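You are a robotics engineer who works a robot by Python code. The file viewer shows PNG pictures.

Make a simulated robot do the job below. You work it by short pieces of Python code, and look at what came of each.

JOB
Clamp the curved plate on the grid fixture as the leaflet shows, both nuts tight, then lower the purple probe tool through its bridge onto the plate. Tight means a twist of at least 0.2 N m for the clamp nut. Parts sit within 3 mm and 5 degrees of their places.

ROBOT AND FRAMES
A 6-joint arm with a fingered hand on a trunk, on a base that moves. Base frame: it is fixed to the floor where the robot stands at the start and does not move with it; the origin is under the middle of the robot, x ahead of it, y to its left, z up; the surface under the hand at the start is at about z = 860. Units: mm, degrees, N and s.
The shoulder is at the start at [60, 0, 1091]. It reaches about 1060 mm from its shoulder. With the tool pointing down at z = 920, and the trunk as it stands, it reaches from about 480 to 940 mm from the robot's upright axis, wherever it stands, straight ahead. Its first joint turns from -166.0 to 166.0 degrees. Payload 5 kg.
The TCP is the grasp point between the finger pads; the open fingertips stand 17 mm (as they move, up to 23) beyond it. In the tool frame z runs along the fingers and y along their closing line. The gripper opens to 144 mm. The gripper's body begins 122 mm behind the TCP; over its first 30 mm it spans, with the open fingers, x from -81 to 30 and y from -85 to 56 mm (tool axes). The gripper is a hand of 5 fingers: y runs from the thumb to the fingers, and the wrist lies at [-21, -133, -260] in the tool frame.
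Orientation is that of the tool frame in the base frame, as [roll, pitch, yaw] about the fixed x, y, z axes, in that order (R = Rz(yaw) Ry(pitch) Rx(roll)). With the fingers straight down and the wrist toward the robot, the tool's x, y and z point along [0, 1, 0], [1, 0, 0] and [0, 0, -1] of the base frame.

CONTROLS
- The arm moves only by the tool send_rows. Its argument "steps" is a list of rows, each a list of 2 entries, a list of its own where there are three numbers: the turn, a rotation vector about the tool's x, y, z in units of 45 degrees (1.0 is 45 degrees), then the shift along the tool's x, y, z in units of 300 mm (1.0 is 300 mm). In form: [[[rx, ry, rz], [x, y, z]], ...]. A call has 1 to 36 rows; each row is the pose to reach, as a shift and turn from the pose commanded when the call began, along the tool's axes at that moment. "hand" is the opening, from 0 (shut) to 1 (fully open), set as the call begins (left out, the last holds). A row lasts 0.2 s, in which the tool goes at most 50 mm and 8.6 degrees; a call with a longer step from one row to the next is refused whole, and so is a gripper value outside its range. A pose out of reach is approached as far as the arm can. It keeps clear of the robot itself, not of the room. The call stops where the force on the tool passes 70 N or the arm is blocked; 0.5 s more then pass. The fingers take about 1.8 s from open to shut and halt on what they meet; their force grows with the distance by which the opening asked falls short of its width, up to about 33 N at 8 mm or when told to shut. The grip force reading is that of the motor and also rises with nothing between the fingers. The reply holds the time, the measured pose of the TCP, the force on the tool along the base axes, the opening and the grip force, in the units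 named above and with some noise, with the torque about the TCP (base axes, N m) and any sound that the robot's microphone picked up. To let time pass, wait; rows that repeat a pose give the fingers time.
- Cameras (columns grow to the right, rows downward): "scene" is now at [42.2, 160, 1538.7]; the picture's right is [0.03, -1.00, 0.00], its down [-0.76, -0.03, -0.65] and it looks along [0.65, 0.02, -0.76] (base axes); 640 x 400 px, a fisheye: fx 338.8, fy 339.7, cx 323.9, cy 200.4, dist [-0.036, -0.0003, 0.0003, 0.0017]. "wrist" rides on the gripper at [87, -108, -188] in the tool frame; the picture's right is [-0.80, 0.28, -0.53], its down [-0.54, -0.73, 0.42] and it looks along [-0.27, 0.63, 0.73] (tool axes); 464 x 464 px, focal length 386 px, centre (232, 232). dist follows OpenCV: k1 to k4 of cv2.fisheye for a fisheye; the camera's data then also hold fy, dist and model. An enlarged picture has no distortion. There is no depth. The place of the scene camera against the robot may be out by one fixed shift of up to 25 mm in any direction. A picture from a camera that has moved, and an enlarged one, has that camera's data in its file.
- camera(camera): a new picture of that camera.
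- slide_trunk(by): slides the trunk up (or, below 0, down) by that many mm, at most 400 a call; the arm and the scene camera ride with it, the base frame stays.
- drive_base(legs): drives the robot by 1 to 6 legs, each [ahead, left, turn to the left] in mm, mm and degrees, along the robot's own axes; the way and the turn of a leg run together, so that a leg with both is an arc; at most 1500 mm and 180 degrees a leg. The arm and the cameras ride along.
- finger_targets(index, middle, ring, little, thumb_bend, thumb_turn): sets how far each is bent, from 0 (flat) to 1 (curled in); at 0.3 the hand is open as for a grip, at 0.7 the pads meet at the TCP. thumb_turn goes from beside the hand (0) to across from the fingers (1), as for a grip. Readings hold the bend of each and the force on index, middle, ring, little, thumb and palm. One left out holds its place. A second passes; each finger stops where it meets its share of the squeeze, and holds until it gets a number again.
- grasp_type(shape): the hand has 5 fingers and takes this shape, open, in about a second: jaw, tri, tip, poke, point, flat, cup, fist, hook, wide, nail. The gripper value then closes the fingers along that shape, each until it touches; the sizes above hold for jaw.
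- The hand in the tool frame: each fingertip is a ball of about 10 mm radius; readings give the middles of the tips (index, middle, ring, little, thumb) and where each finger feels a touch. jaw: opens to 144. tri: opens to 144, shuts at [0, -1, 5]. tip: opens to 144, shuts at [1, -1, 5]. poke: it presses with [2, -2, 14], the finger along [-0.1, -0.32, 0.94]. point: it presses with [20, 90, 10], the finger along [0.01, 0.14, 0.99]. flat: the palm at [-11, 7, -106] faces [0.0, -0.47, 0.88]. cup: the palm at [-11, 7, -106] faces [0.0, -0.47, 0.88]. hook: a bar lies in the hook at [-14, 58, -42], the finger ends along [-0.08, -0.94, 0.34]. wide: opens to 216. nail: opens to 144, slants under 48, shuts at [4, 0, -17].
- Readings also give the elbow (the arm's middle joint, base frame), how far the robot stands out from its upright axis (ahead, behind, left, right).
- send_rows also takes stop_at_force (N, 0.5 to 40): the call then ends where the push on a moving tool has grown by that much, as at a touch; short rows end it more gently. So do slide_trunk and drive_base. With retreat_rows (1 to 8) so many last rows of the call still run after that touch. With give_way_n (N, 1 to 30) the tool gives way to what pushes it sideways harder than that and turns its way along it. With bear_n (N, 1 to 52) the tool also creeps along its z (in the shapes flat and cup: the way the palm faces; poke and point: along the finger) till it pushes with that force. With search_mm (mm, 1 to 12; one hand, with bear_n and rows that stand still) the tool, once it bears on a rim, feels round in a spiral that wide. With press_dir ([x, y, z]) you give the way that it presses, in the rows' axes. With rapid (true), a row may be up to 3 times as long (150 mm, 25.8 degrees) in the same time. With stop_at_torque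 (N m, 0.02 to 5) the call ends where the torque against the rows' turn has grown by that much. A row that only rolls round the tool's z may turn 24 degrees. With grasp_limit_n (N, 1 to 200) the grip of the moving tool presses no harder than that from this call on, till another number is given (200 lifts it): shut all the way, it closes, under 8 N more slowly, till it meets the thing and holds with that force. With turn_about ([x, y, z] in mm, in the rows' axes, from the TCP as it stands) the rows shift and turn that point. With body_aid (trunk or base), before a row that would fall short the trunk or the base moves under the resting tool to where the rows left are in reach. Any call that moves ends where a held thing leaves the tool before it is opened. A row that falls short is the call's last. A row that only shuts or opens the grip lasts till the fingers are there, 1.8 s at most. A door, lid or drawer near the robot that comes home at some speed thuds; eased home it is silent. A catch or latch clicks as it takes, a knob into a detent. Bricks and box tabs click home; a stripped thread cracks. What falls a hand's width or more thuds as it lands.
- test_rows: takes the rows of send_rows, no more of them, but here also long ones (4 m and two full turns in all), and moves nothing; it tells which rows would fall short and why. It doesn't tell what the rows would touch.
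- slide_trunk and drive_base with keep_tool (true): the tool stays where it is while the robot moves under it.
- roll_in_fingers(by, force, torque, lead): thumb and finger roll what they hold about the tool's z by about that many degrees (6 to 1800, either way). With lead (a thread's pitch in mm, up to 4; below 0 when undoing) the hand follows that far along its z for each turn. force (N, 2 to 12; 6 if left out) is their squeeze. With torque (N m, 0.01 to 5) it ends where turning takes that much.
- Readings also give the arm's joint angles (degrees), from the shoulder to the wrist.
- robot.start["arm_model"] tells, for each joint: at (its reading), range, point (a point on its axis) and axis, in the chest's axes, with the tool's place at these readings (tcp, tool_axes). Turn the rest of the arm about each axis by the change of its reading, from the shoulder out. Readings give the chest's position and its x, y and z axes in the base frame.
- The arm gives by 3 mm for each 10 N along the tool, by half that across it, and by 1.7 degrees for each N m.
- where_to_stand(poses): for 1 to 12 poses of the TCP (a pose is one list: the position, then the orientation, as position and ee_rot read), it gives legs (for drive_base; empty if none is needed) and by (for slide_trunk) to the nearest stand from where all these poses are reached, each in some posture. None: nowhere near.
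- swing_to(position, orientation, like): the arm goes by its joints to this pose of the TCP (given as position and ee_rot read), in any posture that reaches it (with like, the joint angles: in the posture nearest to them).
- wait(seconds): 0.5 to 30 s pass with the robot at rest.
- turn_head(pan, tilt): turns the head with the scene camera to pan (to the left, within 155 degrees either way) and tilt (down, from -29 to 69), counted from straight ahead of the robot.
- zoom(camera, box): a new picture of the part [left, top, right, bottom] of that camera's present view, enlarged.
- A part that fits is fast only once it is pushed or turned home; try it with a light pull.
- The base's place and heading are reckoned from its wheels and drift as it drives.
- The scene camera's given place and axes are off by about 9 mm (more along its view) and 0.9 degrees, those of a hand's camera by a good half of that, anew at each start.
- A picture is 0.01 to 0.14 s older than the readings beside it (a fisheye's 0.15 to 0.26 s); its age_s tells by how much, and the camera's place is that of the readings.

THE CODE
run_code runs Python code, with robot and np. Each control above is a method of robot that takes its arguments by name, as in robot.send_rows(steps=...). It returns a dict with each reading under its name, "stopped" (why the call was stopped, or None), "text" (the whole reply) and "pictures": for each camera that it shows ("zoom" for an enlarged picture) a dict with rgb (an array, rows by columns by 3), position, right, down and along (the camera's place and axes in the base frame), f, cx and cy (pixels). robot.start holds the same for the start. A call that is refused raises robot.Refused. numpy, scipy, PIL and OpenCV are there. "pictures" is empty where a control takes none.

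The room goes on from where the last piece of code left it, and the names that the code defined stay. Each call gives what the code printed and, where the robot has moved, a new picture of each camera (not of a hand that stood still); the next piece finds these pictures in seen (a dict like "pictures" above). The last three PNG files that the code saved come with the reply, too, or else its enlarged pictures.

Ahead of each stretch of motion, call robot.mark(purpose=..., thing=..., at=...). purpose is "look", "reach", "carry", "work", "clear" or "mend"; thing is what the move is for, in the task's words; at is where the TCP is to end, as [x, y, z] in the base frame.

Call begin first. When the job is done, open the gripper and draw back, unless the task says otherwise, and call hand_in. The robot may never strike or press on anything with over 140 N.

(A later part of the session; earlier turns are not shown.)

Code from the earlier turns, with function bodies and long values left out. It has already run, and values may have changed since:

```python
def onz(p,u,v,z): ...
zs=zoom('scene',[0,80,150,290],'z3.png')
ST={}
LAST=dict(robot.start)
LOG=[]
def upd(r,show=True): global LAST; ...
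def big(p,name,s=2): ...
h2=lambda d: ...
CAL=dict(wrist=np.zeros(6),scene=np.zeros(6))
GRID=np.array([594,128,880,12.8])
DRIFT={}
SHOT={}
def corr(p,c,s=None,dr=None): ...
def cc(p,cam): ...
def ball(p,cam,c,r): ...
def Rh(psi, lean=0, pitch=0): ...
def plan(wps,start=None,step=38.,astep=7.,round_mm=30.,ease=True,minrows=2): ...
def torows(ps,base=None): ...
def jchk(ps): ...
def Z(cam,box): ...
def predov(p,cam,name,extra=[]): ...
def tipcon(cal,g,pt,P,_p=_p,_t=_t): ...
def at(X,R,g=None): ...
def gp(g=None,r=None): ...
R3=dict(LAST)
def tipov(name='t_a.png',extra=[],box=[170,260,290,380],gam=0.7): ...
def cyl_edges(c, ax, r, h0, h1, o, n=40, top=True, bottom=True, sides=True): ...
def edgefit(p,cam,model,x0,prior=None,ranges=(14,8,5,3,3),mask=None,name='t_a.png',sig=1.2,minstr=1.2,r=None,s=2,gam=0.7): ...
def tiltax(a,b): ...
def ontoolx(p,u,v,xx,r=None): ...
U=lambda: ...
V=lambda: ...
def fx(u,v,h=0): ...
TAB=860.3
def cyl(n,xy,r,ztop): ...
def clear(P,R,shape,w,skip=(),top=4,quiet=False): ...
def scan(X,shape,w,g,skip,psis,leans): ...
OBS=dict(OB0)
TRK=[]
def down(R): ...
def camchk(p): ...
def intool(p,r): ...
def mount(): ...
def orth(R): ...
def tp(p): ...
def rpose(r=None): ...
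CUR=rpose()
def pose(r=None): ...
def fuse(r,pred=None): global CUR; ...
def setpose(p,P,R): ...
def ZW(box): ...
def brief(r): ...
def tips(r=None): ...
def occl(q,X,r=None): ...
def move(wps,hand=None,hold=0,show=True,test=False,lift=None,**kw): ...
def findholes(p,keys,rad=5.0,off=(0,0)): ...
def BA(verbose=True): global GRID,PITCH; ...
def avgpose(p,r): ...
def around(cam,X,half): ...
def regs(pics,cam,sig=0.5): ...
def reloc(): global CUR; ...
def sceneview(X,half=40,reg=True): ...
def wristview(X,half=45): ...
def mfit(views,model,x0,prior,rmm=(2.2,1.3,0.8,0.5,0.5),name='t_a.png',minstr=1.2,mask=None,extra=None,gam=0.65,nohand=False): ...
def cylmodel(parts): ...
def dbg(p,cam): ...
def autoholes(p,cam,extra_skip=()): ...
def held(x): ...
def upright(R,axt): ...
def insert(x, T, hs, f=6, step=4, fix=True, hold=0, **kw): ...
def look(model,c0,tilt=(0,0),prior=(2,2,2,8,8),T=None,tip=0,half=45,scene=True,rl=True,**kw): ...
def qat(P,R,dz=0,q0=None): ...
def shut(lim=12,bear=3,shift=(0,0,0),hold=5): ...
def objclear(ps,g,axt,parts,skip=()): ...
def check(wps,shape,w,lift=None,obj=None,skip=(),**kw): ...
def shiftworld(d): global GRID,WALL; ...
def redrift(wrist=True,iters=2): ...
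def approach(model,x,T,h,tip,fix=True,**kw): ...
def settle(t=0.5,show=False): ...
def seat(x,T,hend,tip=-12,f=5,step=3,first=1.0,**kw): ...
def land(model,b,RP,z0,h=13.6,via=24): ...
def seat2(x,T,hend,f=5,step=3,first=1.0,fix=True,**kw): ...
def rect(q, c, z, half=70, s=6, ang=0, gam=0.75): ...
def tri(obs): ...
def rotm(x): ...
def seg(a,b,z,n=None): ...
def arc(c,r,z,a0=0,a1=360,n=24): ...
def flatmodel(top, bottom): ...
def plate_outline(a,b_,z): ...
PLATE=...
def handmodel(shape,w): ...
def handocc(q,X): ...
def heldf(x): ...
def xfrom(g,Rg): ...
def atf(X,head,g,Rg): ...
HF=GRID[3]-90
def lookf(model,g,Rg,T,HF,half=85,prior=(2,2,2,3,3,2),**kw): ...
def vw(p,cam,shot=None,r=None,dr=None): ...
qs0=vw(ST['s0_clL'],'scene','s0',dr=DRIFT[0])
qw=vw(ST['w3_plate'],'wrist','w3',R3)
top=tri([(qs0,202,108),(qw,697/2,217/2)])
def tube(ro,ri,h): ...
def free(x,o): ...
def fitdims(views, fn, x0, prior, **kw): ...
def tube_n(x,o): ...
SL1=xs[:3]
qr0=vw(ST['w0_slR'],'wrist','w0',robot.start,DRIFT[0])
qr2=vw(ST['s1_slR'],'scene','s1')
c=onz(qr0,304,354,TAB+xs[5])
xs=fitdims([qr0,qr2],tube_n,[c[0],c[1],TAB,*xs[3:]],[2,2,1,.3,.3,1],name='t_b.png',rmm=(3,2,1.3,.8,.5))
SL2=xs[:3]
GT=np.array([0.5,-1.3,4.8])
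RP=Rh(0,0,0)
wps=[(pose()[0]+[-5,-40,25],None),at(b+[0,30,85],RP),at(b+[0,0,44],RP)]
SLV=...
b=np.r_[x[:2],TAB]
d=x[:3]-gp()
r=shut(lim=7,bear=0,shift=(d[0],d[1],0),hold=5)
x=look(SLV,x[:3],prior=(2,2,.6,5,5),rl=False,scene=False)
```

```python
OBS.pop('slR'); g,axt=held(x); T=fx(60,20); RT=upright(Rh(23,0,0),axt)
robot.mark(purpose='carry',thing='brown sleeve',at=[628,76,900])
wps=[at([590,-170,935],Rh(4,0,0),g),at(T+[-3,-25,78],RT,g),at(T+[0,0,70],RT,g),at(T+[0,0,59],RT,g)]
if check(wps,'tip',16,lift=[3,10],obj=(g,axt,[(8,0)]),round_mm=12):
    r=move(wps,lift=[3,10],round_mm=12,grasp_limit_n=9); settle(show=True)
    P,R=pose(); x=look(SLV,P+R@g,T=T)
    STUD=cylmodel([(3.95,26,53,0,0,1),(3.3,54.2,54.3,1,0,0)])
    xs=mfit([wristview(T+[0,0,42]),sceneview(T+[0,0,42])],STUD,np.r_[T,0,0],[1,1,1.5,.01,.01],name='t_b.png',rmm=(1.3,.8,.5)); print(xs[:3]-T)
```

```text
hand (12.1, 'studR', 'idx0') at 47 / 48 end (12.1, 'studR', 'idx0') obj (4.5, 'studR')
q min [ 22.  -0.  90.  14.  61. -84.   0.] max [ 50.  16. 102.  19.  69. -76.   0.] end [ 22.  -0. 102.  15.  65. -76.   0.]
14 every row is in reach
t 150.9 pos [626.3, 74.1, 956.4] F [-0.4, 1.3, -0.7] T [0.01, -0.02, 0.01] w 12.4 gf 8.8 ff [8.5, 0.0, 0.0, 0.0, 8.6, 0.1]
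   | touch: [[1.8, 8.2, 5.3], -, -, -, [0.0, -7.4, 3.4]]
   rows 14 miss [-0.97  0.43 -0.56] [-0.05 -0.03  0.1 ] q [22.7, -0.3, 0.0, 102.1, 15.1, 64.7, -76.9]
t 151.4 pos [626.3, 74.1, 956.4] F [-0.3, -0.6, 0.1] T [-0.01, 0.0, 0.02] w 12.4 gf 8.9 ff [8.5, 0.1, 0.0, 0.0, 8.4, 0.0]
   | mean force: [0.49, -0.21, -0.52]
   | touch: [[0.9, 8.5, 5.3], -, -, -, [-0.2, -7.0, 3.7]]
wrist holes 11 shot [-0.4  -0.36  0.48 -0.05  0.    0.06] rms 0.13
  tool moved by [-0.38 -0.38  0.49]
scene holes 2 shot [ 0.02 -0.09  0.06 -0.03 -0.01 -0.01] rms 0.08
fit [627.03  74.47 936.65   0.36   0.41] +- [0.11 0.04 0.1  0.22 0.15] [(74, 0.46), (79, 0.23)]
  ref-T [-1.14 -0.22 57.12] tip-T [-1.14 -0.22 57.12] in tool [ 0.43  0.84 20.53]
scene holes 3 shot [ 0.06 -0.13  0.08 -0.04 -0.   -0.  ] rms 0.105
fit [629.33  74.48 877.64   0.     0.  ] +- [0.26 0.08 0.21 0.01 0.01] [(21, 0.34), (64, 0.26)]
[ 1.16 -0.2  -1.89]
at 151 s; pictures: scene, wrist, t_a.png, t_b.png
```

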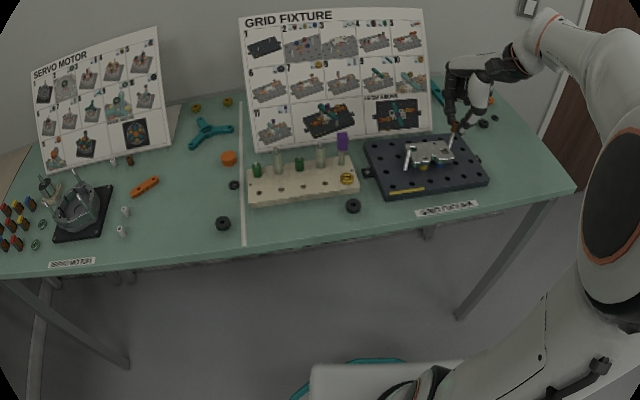

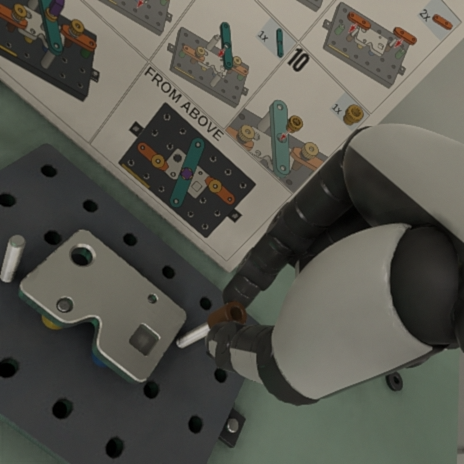

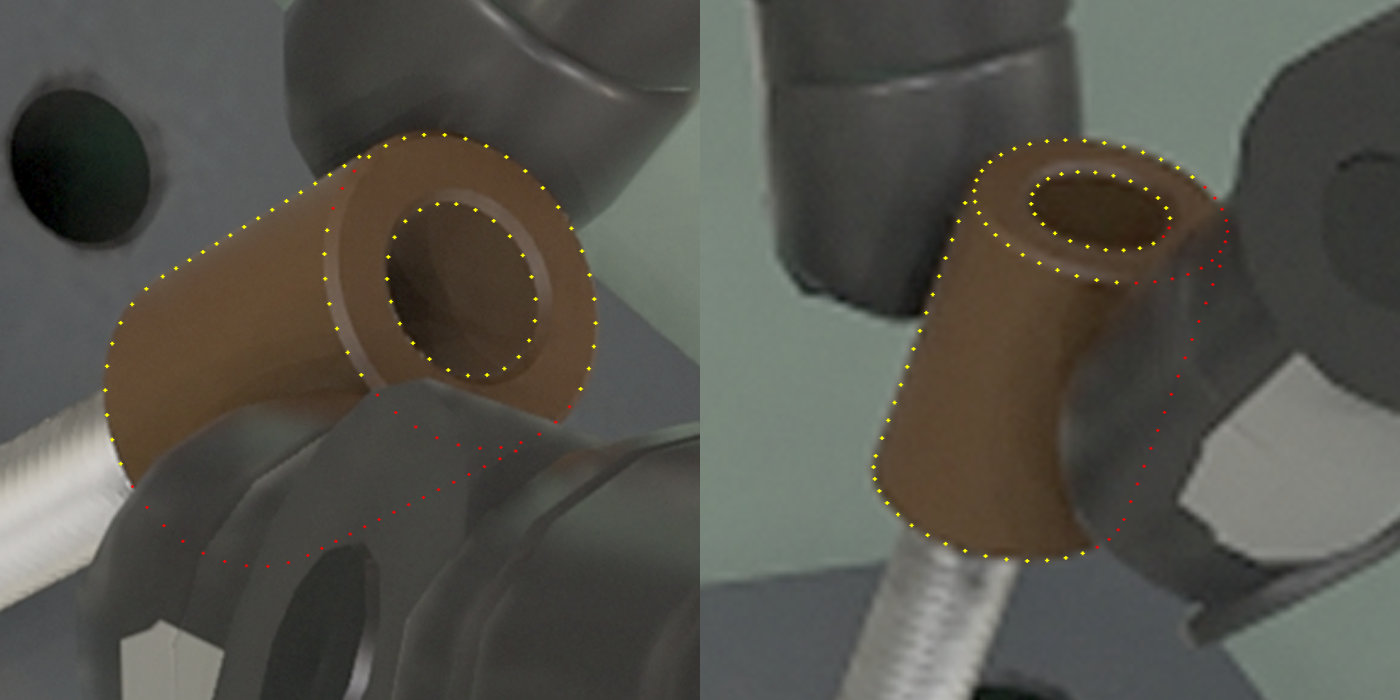

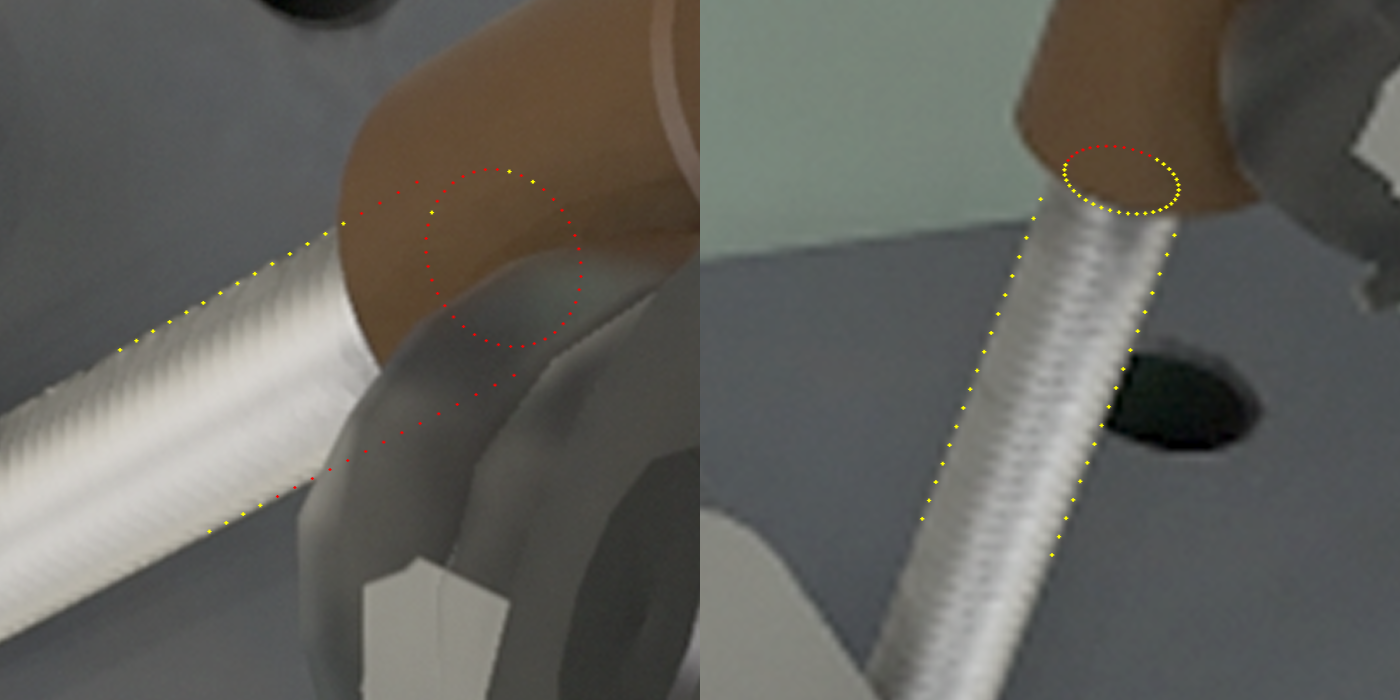

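```python
g,axt=held(x); clear(*at(T+[0,0,1.5],pose()[1],g),'tip',24,skip=('studR',)); clear(*at(T+[0,0,1.5],pose()[1],g),'tip',24)
P,R=pose(); d=T-x[:3]; d[2]=0
r=move([(P+d+[0,0,-1],R),(P+d+[0,0,-9],R)],step=3,round_mm=0.4,stop_at_force=3.5)
if not r['stopped']:
    P,R=pose(); r=move([(P+[0,0,T[2]+1.5-(P+R@g)[2]],R)],step=5,stop_at_force=3.5)
settle(show=True); P,R=pose(); x=look(SLV,P+R@g,T=T)
```

```text
[(4.8, 'plate__________________________', 'th0'), (6.2, 'plate____________________________', 'idx0'), (7.4, 'plate___________________________', 'th0'), (10.2, 'plate_________________________', 'th0')]
[(4.8, 'plate__________________________', 'th0'), (6.2, 'plate____________________________', 'idx0'), (6.3, 'studR', 'mid0'), (7.4, 'plate___________________________', 'th0')]
t 152.9 pos [627.4, 73.3, 947.9] F [-0.5, -0.2, 0.0] T [0.0, -0.01, -0.02] w 12.4 gf 9.0 ff [8.5, 0.0, 0.0, 0.0, 8.5, 0.0]
   | touch: [[1.0, 7.7, 5.1], -, -, -, [-0.2, -8.2, 4.1]]
   rows 6 miss [-0.07 -0.21 -0.14] [-0.    0.01 -0.  ] q [22.6, 0.2, 0.0, 102.8, 15.9, 63.4, -77.1]
t 155.6 pos [628.6, 73.6, 901.7] F [0.7, -0.2, -0.4] T [-0.01, 0.01, 0.02] w 12.4 gf 9.1 ff [8.2, 0.0, 0.0, 0.0, 8.4, 0.1]
   | touch: [[1.7, 8.1, 5.4], -, -, -, [1.4, -7.6, 3.9]]
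   rows 12 miss [0.56 0.04 0.07] [-0.    0.01 -0.  ] q [22.6, 1.7, 0.0, 107.8, 20.8, 57.0, -79.8]
t 156.1 pos [628.5, 73.6, 901.8] F [0.1, 0.2, 0.6] T [0.0, 0.03, -0.02] w 12.4 gf 8.8 ff [8.2, 0.0, 0.1, 0.0, 8.3, 0.0]
   | mean force: [-0.33, 0.39, -0.05]
   | touch: [[1.8, 7.9, 5.3], -, -, -, [1.1, -7.8, 4.4]]
wrist holes 7 shot [ 0.62 -0.14 -0.38  0.   -0.04  0.03] rms 0.195
  tool moved by [ 0.76 -0.05 -0.29]
scene holes 5 shot [-0.   -0.28 -0.02 -0.05  0.01 -0.  ] rms 0.075
fit [629.12  73.75 881.44  -0.94   3.86] +- [0.17 0.08 0.16 0.32 0.23] [(71, 1.04), (69, 0.46)]
  ref-T [ 0.95 -0.94  1.91] tip-T [ 0.95 -0.94  1.91] in tool [-0.04  0.05 19.98]
at 156 s; pictures: scene, wrist, t_a.png
```

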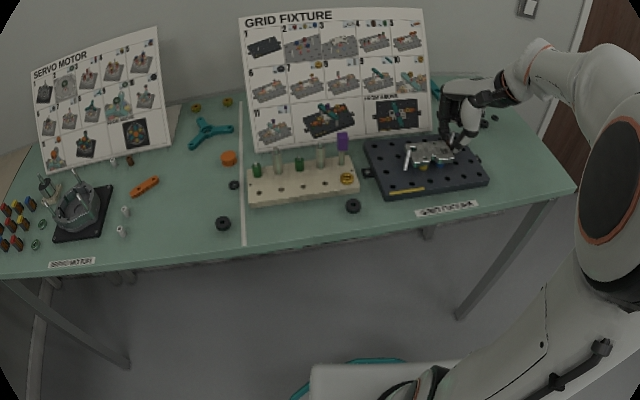

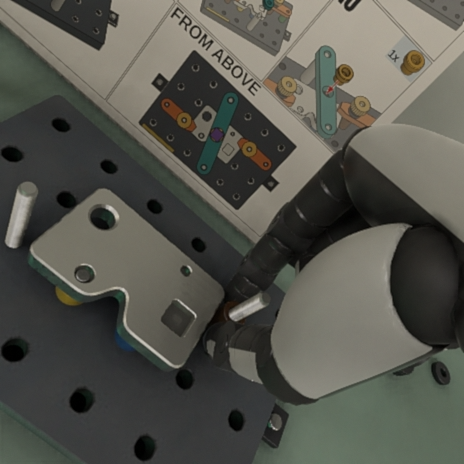

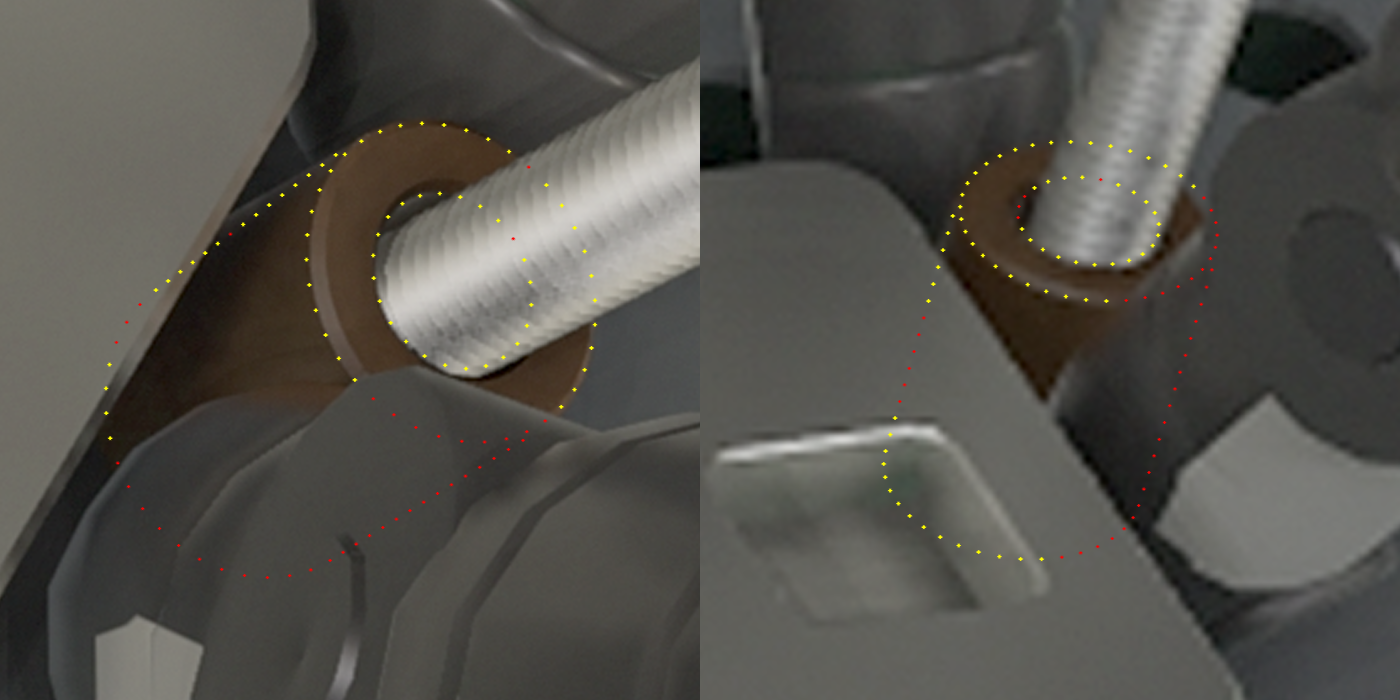

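```python
cyl('sleeveR',T,8,GRID[2]+22.5)
def clear(P,R,shape,w,skip=(),top=4,quiet=False,_c=clear):
    r=_c(P,R,shape,w,skip,top,True); r=(r[0],r[1].rstrip('_'),r[2])
    if not quiet: print(r)
    return r
b=np.r_[SL1[:2],TAB]
for ps_ in (0,13,25,35,45,60):
    PR=at(b+[0,0,16],Rh(ps_,0,0)); print(ps_,clear(*PR,'tip',30,('slL',),quiet=True),qat(*PR))
```

```text
0 (12.4, 'leaf_servo', 'idx0') [-60.  54.  34. -59.  88.  38.   0.]
13 (11.9, 'leaf_servo', 'idx0') [-58.  47.  46. -49.  73.  32.   0.]
25 (12.4, 'leaf_servo', 'idx0') [-56.  43.  52. -40.  63.  22.   0.]
35 (13.6, 'leaf_servo', 'idx0') [-54.  42.  54. -30.  58.  10.   0.]
45 (13.2, 'leaf_servo', 'lit1') [-52.  41.  55. -20.  55.  -5.   0.]
60 (7.0, 'leaf_servo', 'lit1') [-49.  43.  52.  -6.  57. -30.   0.]
at 156 s; pictures: none, as the robot has not moved
```

```python
robot.mark(purpose='clear',thing='brown sleeve',at=[628,74,965])
r=move([],lift=[0,2,8,22,42,62],hand=0.2)
robot.mark(purpose='reach',thing='brown sleeve',at=[593,811,882])
RP=Rh(33,0,0)
wps=[(pose()[0]+[-40,60,22],None),at([535,450,985],Rh(30)),at(b+[-22,-35,95],RP),at(b+[-3,-2,55],RP),at(b+[0,0,42],RP)]
if check(wps,'tip',30,round_mm=25):
    r=move(wps,round_mm=25,step=44); settle(show=True); print(LAST['fingertips'])
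    x=look(SLV,b,prior=(2,2,.4,.5,.5),rl=False,scene=False,rmm=(3,2,1.3,.8,.5))
```

```text
t 158.6 pos [628.8, 74.0, 964.4] F [0.4, 0.9, 0.5] T [0.01, 0.0, 0.02] w 27.8 gf 0.2 ff [0.0, 0.0, 0.0, 0.0, 0.0, 0.0]
   rows 6 miss [-0.11  0.23  0.49] [-0.03 -0.05 -0.02] q [22.6, -0.2, 0.0, 101.0, 14.4, 65.5, -76.3]
hand (14.3, 'slL', 'th0') at 101 / 102 end (14.3, 'slL', 'th0') obj None
q min [-54. -15.  50. -33.  53. -75.   0.] max [ 21.  42. 112.  14.  65.  10.   0.] end [-54.  42.  50. -33.  63.  10.   0.]
24 every row is in reach
t 163.8 pos [595.4, 810.0, 906.7] F [-0.1, -0.3, 0.1] T [0.0, 0.0, 0.01] w 27.8 gf 0.2 ff [0.0, 0.2, 0.1, 0.1, 0.1, 0.1]
   rows 21 miss [ 0.35 -0.55 -0.2 ] [-0.1  -0.12 -0.1 ] q [-54.2, 41.2, 0.0, 51.4, -32.9, 62.3, 10.3]
t 164.3 pos [595.5, 810.1, 906.7] F [-0.7, -0.4, 0.6] T [-0.01, 0.03, 0.06] w 27.8 gf 0.1 ff [0.0, 0.0, 0.0, 0.1, 0.1, 0.0]
   | mean force: [0.13, -0.07, -0.14]
[[0.8, 25.2, 6.1], [-12.0, -5.2, -66.6], [-35.2, -10.3, -78.7], [-50.9, -11.7, -88.8], [0.3, -25.7, 3.6]]
fit [593.5  807.09 860.32  -0.    -0.08] +- [0.41 0.3  0.4  0.5  0.5 ] [(2, 0.27)]
at 164 s; pictures: scene, wrist, t_a.png
```

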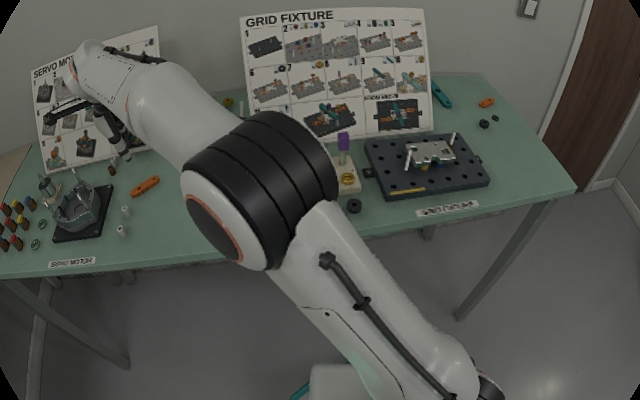

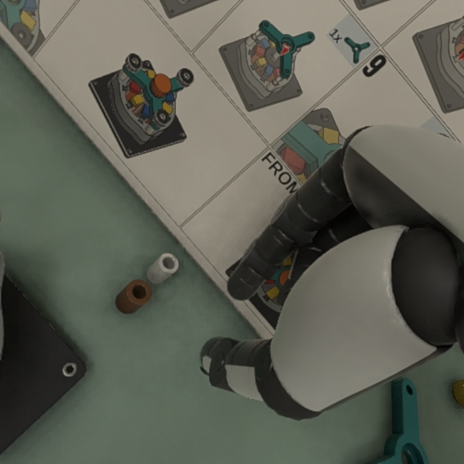

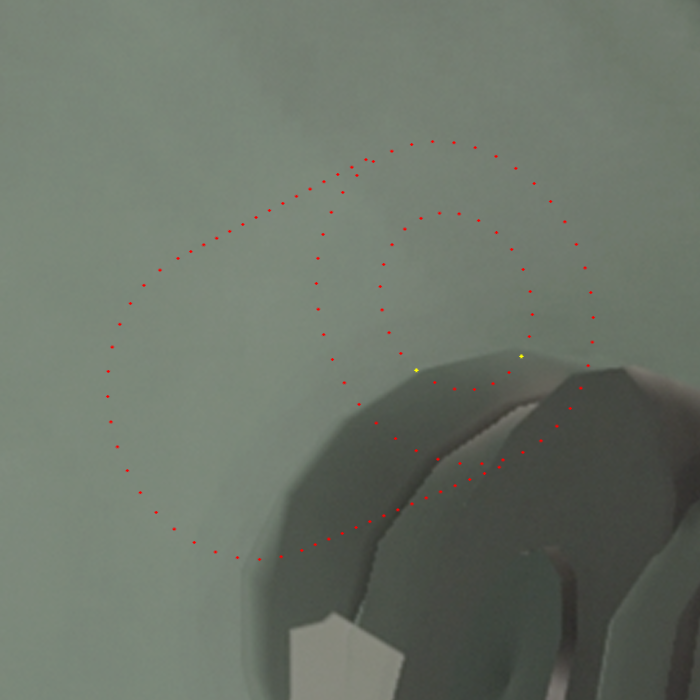

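```python
p=ZW([100,230,210,340]); q=cc(p,'wrist'); q['cam']='wrist'; big(p,'t_b.png')
q0=cc(setpose(seen['wrist'],*CUR),'wrist')
print('brown top',onz(q0,139,291,TAB+21.5),'white top',onz(q0,168,263,TAB+21.5))
qs=sceneview(np.array([570,850,870.]),36,reg=False); big(qs,'t_c.png')
print([ (np.round(P_),) for P_,R_ in TRK[-1]['ps'][-8:]])
print(LOG[-2]['text'])
```

```text
brown top [561.2  853.12 881.8 ] white top [588.71 861.15 881.8 ]
[(array([554., 609., 975.]),), (array([559., 651., 971.]),), (array([563., 693., 968.]),), (array([568., 735., 964.]),), (array([575., 774., 955.]),), (array([585., 797., 935.]),), (array([592., 809., 917.]),), (array([595., 811., 907.]),)]
time_s: 163.8
position: [595.4, 810.0, 906.7]
ee_rot: [179.9, 0.3, 122.8]
contact_force: [-0.1, -0.3, 0.1]
ft_torque: [0.0, 0.0, 0.01]
gripper_width: 27.8
gripper_force: 0.2
shape: tip
bend: [0.61, 0.93, 0.95, 0.96, 0.62, 1.0]
finger forces: [0.0, 0.2, 0.1, 0.1, 0.1, 0.1]
fingertips: [[0.8, 25.2, 6.1], [-12.0, -5.2, -66.6], [-35.2, -10.3, -78.7], [-50.9, -11.7, -88.8], [0.3, -25.7, 3.6]]
joint angles: [-54.2, 41.2, 0.0, 51.4, -32.9, 62.3, 10.3]
elbow: [254.6, 385.2, 1148.1]
joints allow a turn about the tool's z of: [30.0, -50.0]
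trunk travel left (down, up): [-318.0, 272.0]
robot x, y, heading: [33.7, 168.5, -0.1]
stands out: [632.0, 319.0, 696.0, 319.0]
chest position: [40.6, 171.7, 908.0]
chest axes: [[1.0, -0.0008, -0.0009], [0.0008, 1.0, -0.0021], [0.0009, 0.0021, 1.0]]
head pan, tilt: [1.9, 49.7]
at 164 s; pictures: t_b.png, t_c.png
```

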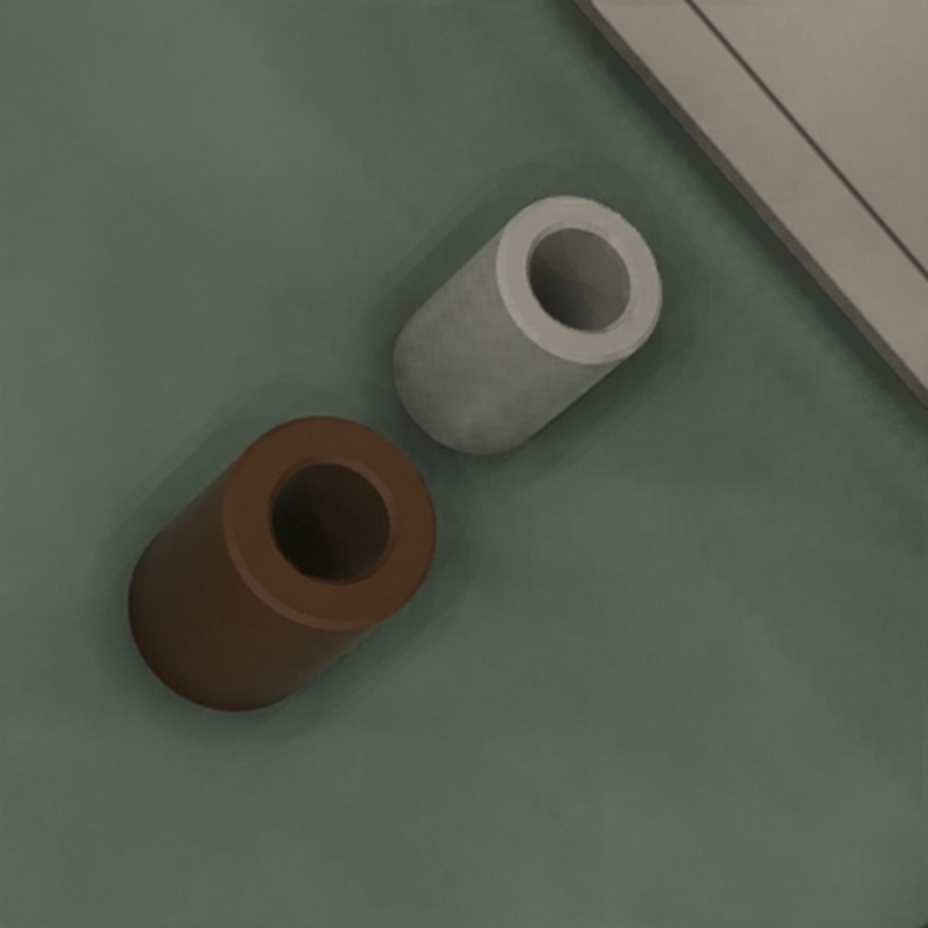

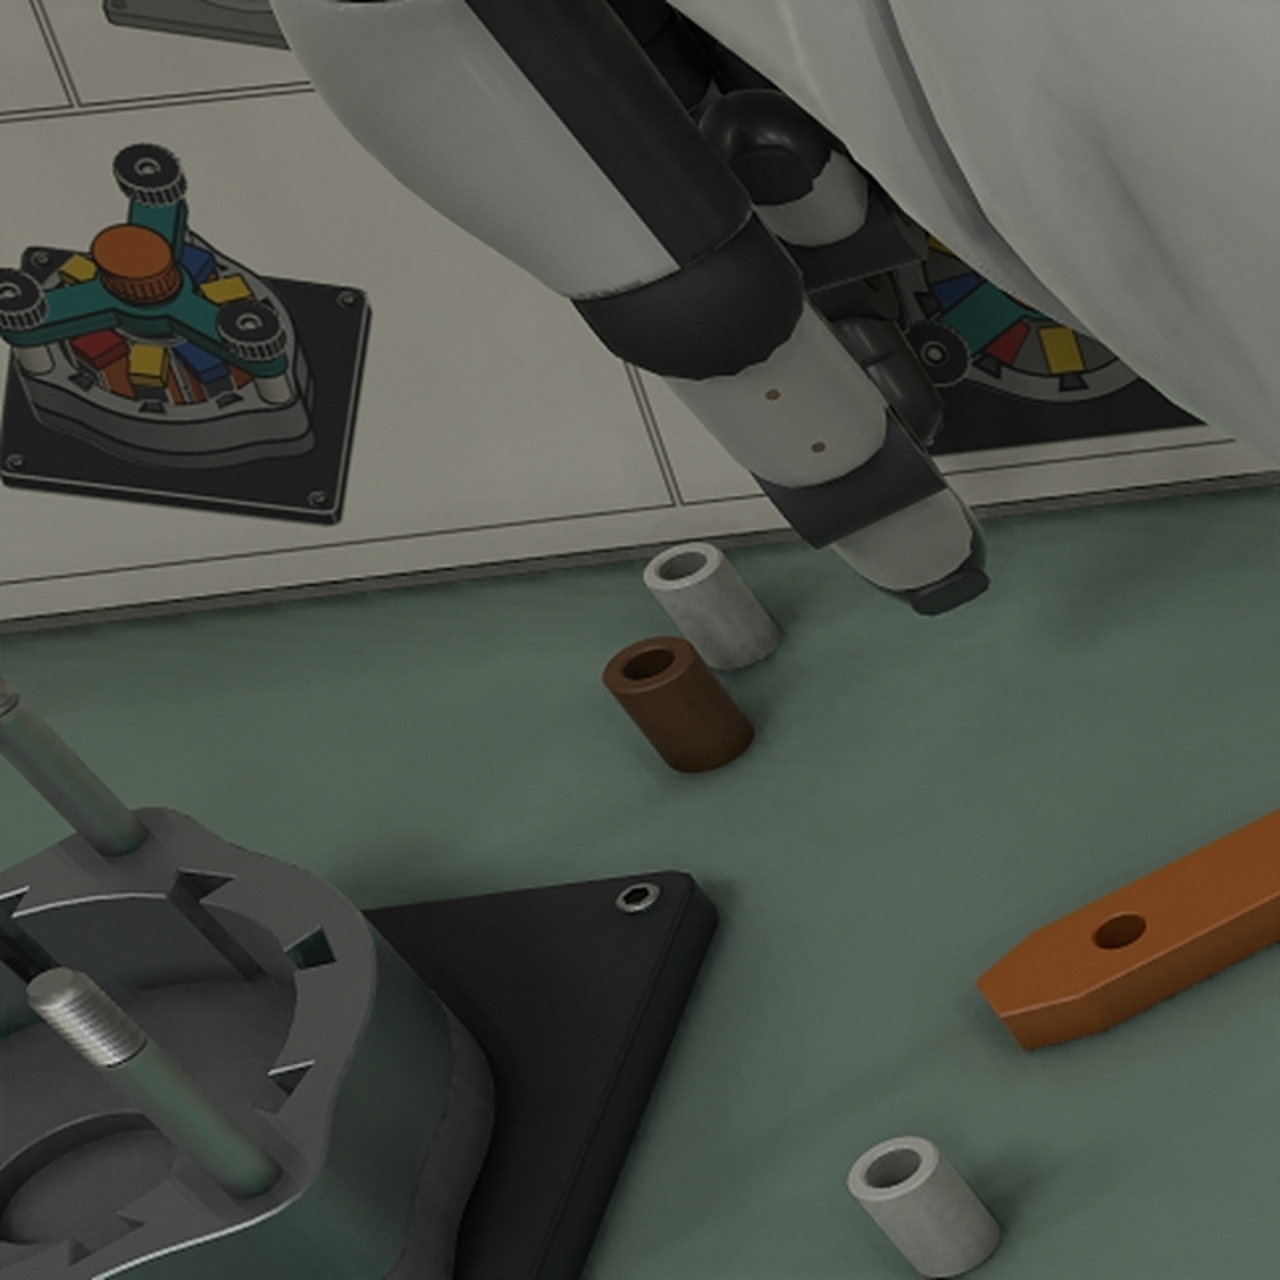

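```python
x=mfit([q,qs],SLV,[561.2,853.1,TAB,0,0],[2,2,.5,.5,.5]); b=np.r_[x[:2],TAB]; cyl('slL',b,8,TAB+22)
qA=vw(ST['s1_slL'],'scene','s1'); qB=sceneview(np.array([480,950,880.]),45,reg=False); qC=vw(zs,'scene','s0',dr=DRIFT[0])
big(qB,'t_b.png'); big(qC,'t_c.png')
print('corner screw',onz(qs,636/2,897/2,TAB+8),onz(q0,69,370,TAB+8))
```

```text
fit [561.67 852.84 859.53  -0.82  -0.25] +- [0.06 0.04 0.08 0.15 0.14] [(112, 0.51), (110, 0.23)]
corner screw [512.33 836.01 868.3 ] [510.7  833.52 868.3 ]
at 164 s; pictures: t_a.png, t_b.png, t_c.png
```

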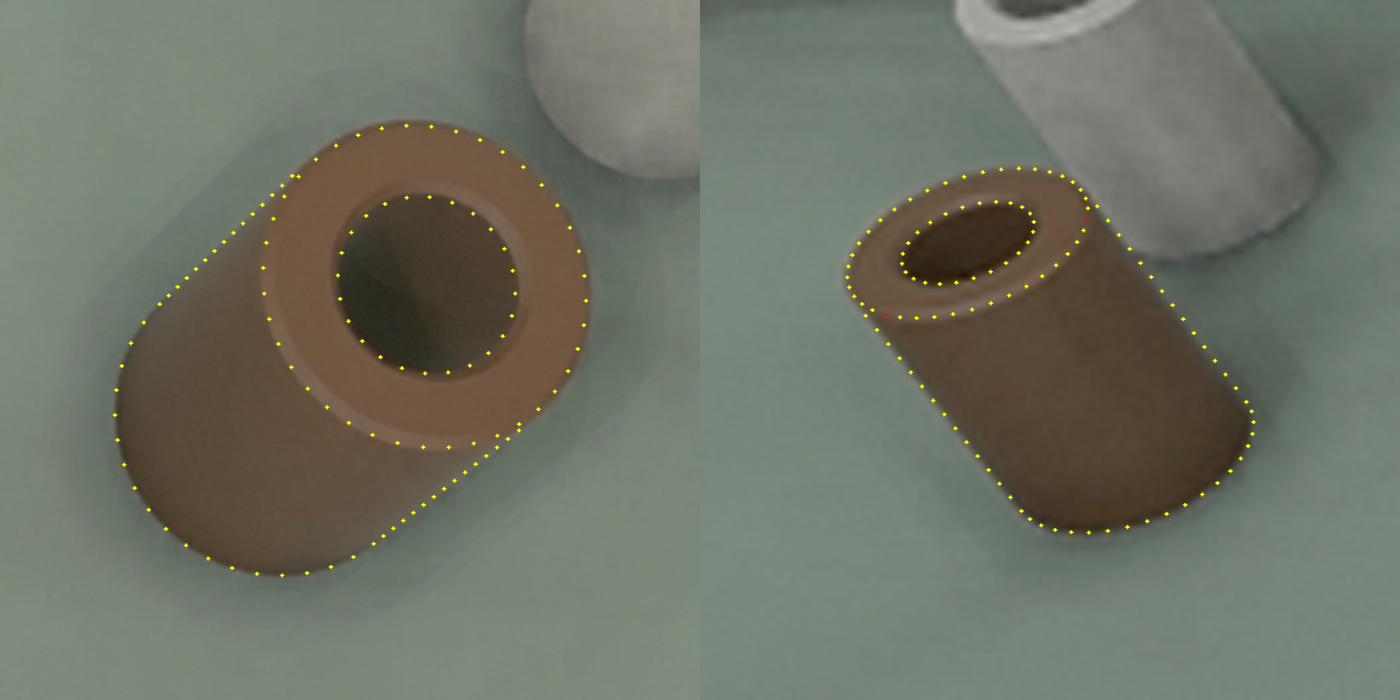

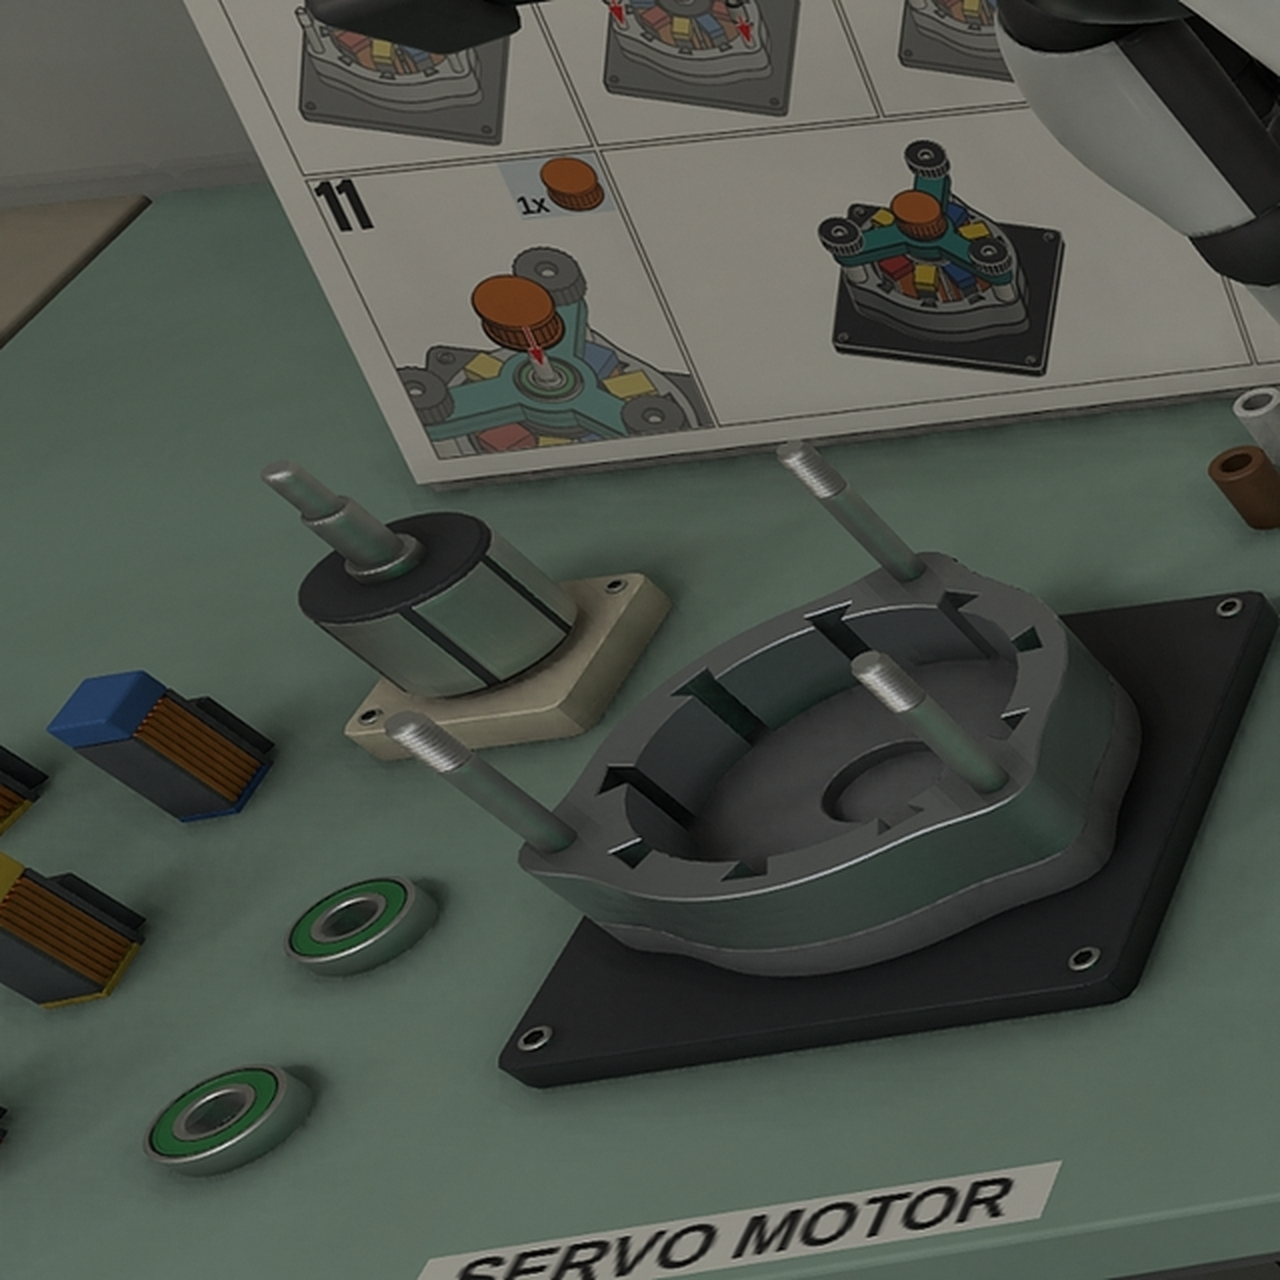

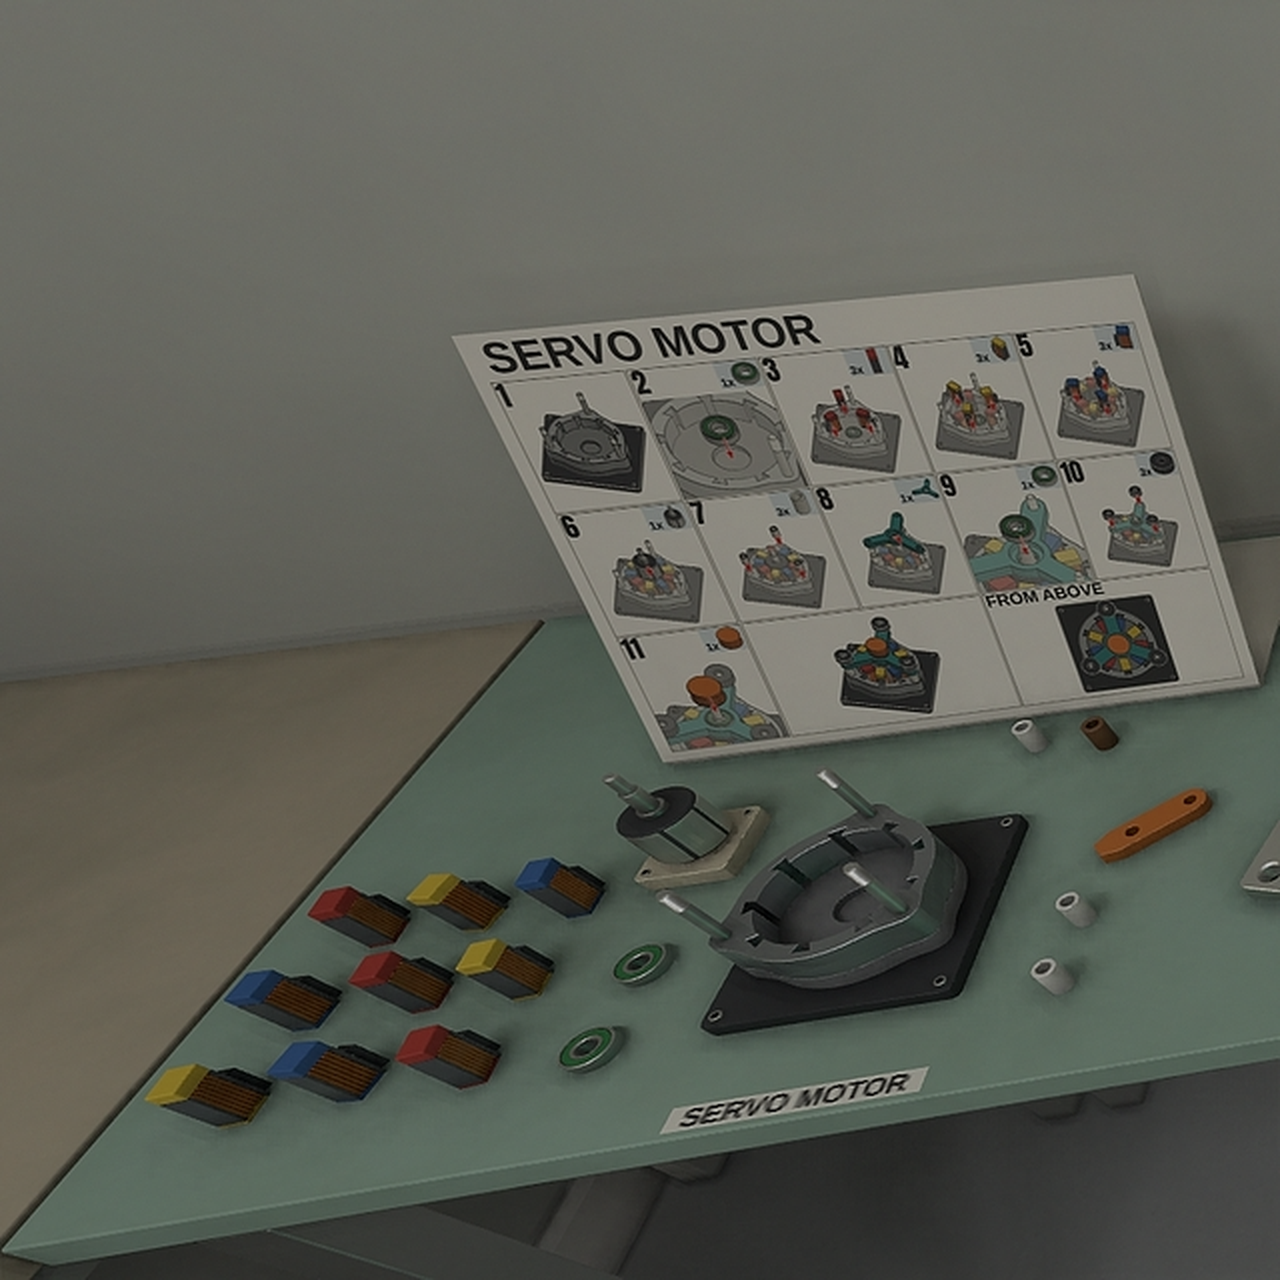

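```python
for n,(a,c) in dict(sv1=((795,450),(824,775)),sv2=((868,662),(850,869))).items():
    X=tri([(qB,a[0]/2,a[1]/2),(qC,c[0]/2,c[1]/2)]); print(X); cyl(n,X,5,X[2])
cyl('svh',(445,888),62,TAB+40); cyl('white1',(588.7,861.1),7,TAB+22)
for ps_ in (60,66,72,80,90):
    PR=at(b+[0,0,16],Rh(ps_,0,0)); print(ps_,clear(*PR,'tip',28,('slL',),quiet=True),qat(*PR))
RP=Rh(76,0,0)
robot.mark(purpose='reach',thing='brown sleeve',at=[562,853,882])
wps=[at(b+[22,-30,56],Rh(45)),at(b+[0,0,56],RP),at(b+[0,0,42],RP)]
if check(wps,'tip',30,round_mm=10):
    r=move(wps,round_mm=10,step=25,astep=6); settle(show=True)
    x=look(SLV,b,prior=(2,2,.4,.5,.5),rl=False,scene=False,rmm=(3,2,1.3,.8,.5))
```

```text
[473.08 869.87 965.32]
[409.1  815.18 958.06]
60 (3.0, 'white1', 'idx0') [-53.  46.  47. -10.  59. -24.   0.]
66 (5.5, 'white1', 'idx0') [-52.  47.  45.  -6.  61. -34.   0.]
72 (7.9, 'white1', 'idx0') [-51.  49.  42.  -2.  64. -43.   0.]
80 (11.1, 'white1', 'idx0') [-50.  53.  35.   1.  71. -55.   0.]
90 (14.9, 'white1', 'idx0') [-49.  66.  12.  -1.  88. -68.   0.]
hand (14.3, 'slL', 'th0') at 32 / 33 end (14.3, 'slL', 'th0') obj None
q min [-54.  42.  30. -31.  62. -49.   0.] max [-51.  53.  50.  -3.  75.   7.   0.] end [-51.  52.  33.  -3.  73. -49.   0.]
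9 every row is in reach
t 166.7 pos [562.9, 853.9, 908.7] F [0.0, -0.8, -0.6] T [-0.01, 0.04, 0.0] w 27.8 gf 0.1 ff [0.0, 0.0, 0.0, 0.0, 0.0, 0.0]
   rows 11 miss [ 0.22 -0.04  0.8 ] [ 0.1  -0.02  0.1 ] q [-50.3, 51.7, 0.0, 33.6, -2.4, 72.2, -49.7]
t 167.2 pos [563.4, 853.9, 910.3] F [0.5, 0.0, -0.3] T [-0.01, 0.03, 0.04] w 27.8 gf 0.1 ff [0.0, 0.0, 0.1, 0.1, 0.1, 0.0]
   | mean force: [0.05, 0.19, 0.3]
fit [561.37 852.48 860.81  -1.05  -0.35] +- [0.14 0.12 0.3  0.15 0.15] [(88, 0.29)]
at 167 s; pictures: scene, wrist, t_a.png
```

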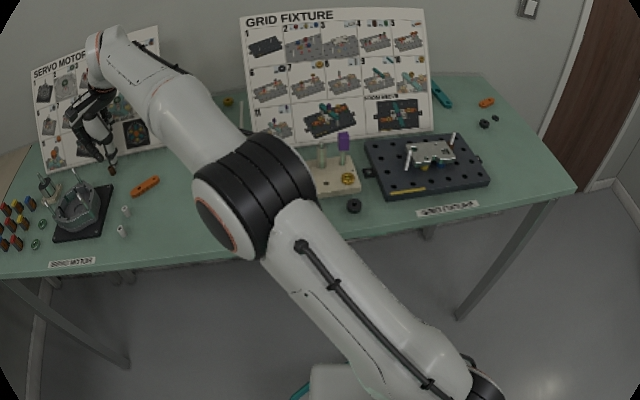

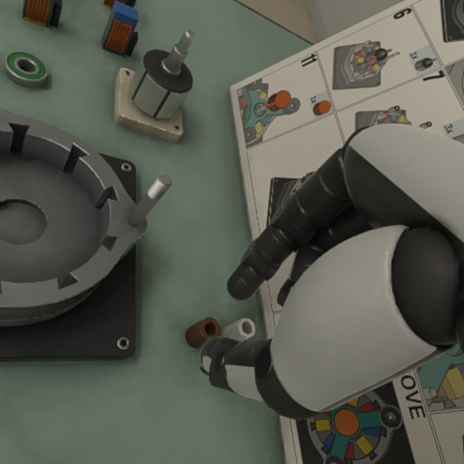

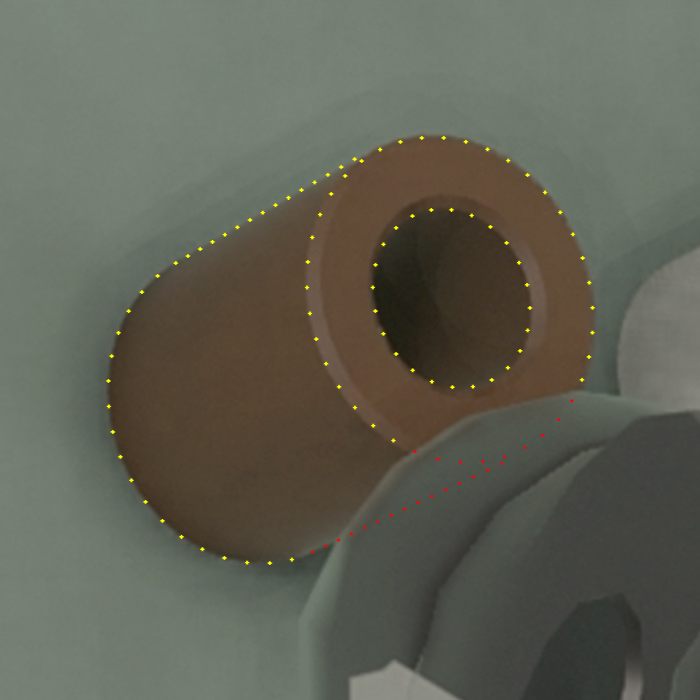

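```python
GT=np.array([0.6,-0.3,4.8]); G=GT.copy(); b=np.r_[x[:2],TAB]
r=move([at(b+[0,0,34],RP),at(b+[0,0,16.3],RP)],step=7,round_mm=3,stop_at_force=3); settle()
x=look(SLV,b,prior=(2,2,.4,.5,.5),rl=False,scene=False,name=None); d=x[:3]-gp(); print('obj-G',d)
if np.linalg.norm(d[:2])<3 and not r['stopped']:
    r=shut(lim=7,bear=0,shift=(d[0],d[1],0),hold=5); print(LAST['fingertips'])
    x=look(SLV,x[:3],prior=(2,2,.4,5,5),rl=False,scene=False); print(held(x))
```

```text
t 169.2 pos [560.3, 853.9, 880.6] F [-1.5, -0.4, -0.6] T [-0.01, -0.01, 0.02] w 27.8 gf 0.0 ff [0.0, 0.0, 0.1, 0.1, 0.0, 0.0]
   rows 7 miss [-0.86  0.64 -0.4 ] [-0.11 -0.02  0.05] q [-50.5, 50.4, 0.0, 39.5, -0.4, 67.2, -49.3]
fit [560.42 852.95 860.93  -1.03  -0.72] +- [0.14 0.11 0.25 0.15 0.15] [(105, 0.26)]
obj-G [  0.39  -0.52 -15.17]
t 172.1 pos [560.2, 854.0, 880.8] F [-0.1, 0.2, -0.3] T [-0.01, 0.02, 0.03] w 10.0 gf 6.8 ff [6.6, 0.0, 0.0, 0.0, 6.6, 0.1]
   | mean force: [0.02, 0.29, 0.03]
   | touch: [[1.5, 8.0, 6.6], -, -, -, [-0.1, -8.1, 4.8]]
   rows 6 miss [-0.44  0.45 -0.05] [-0.03 -0.01  0.01] q [-50.5, 50.4, 0.0, 39.5, -0.4, 67.1, -49.3]
[[0.6, 14.9, 5.6], [-12.2, -2.7, -82.7], [-35.9, -7.2, -92.4], [-52.0, -8.7, -100.7], [0.0, -17.4, 3.9]]
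fit [560.55 853.19 861.46  -0.92   1.  ] +- [0.17 0.16 0.3  0.17 0.24] [(76, 0.44)]
(array([ 0.03, -0.31, 19.39]), array([ 0.02,  0.01, -1.  ]))
at 172 s; pictures: scene, wrist, t_a.png
```

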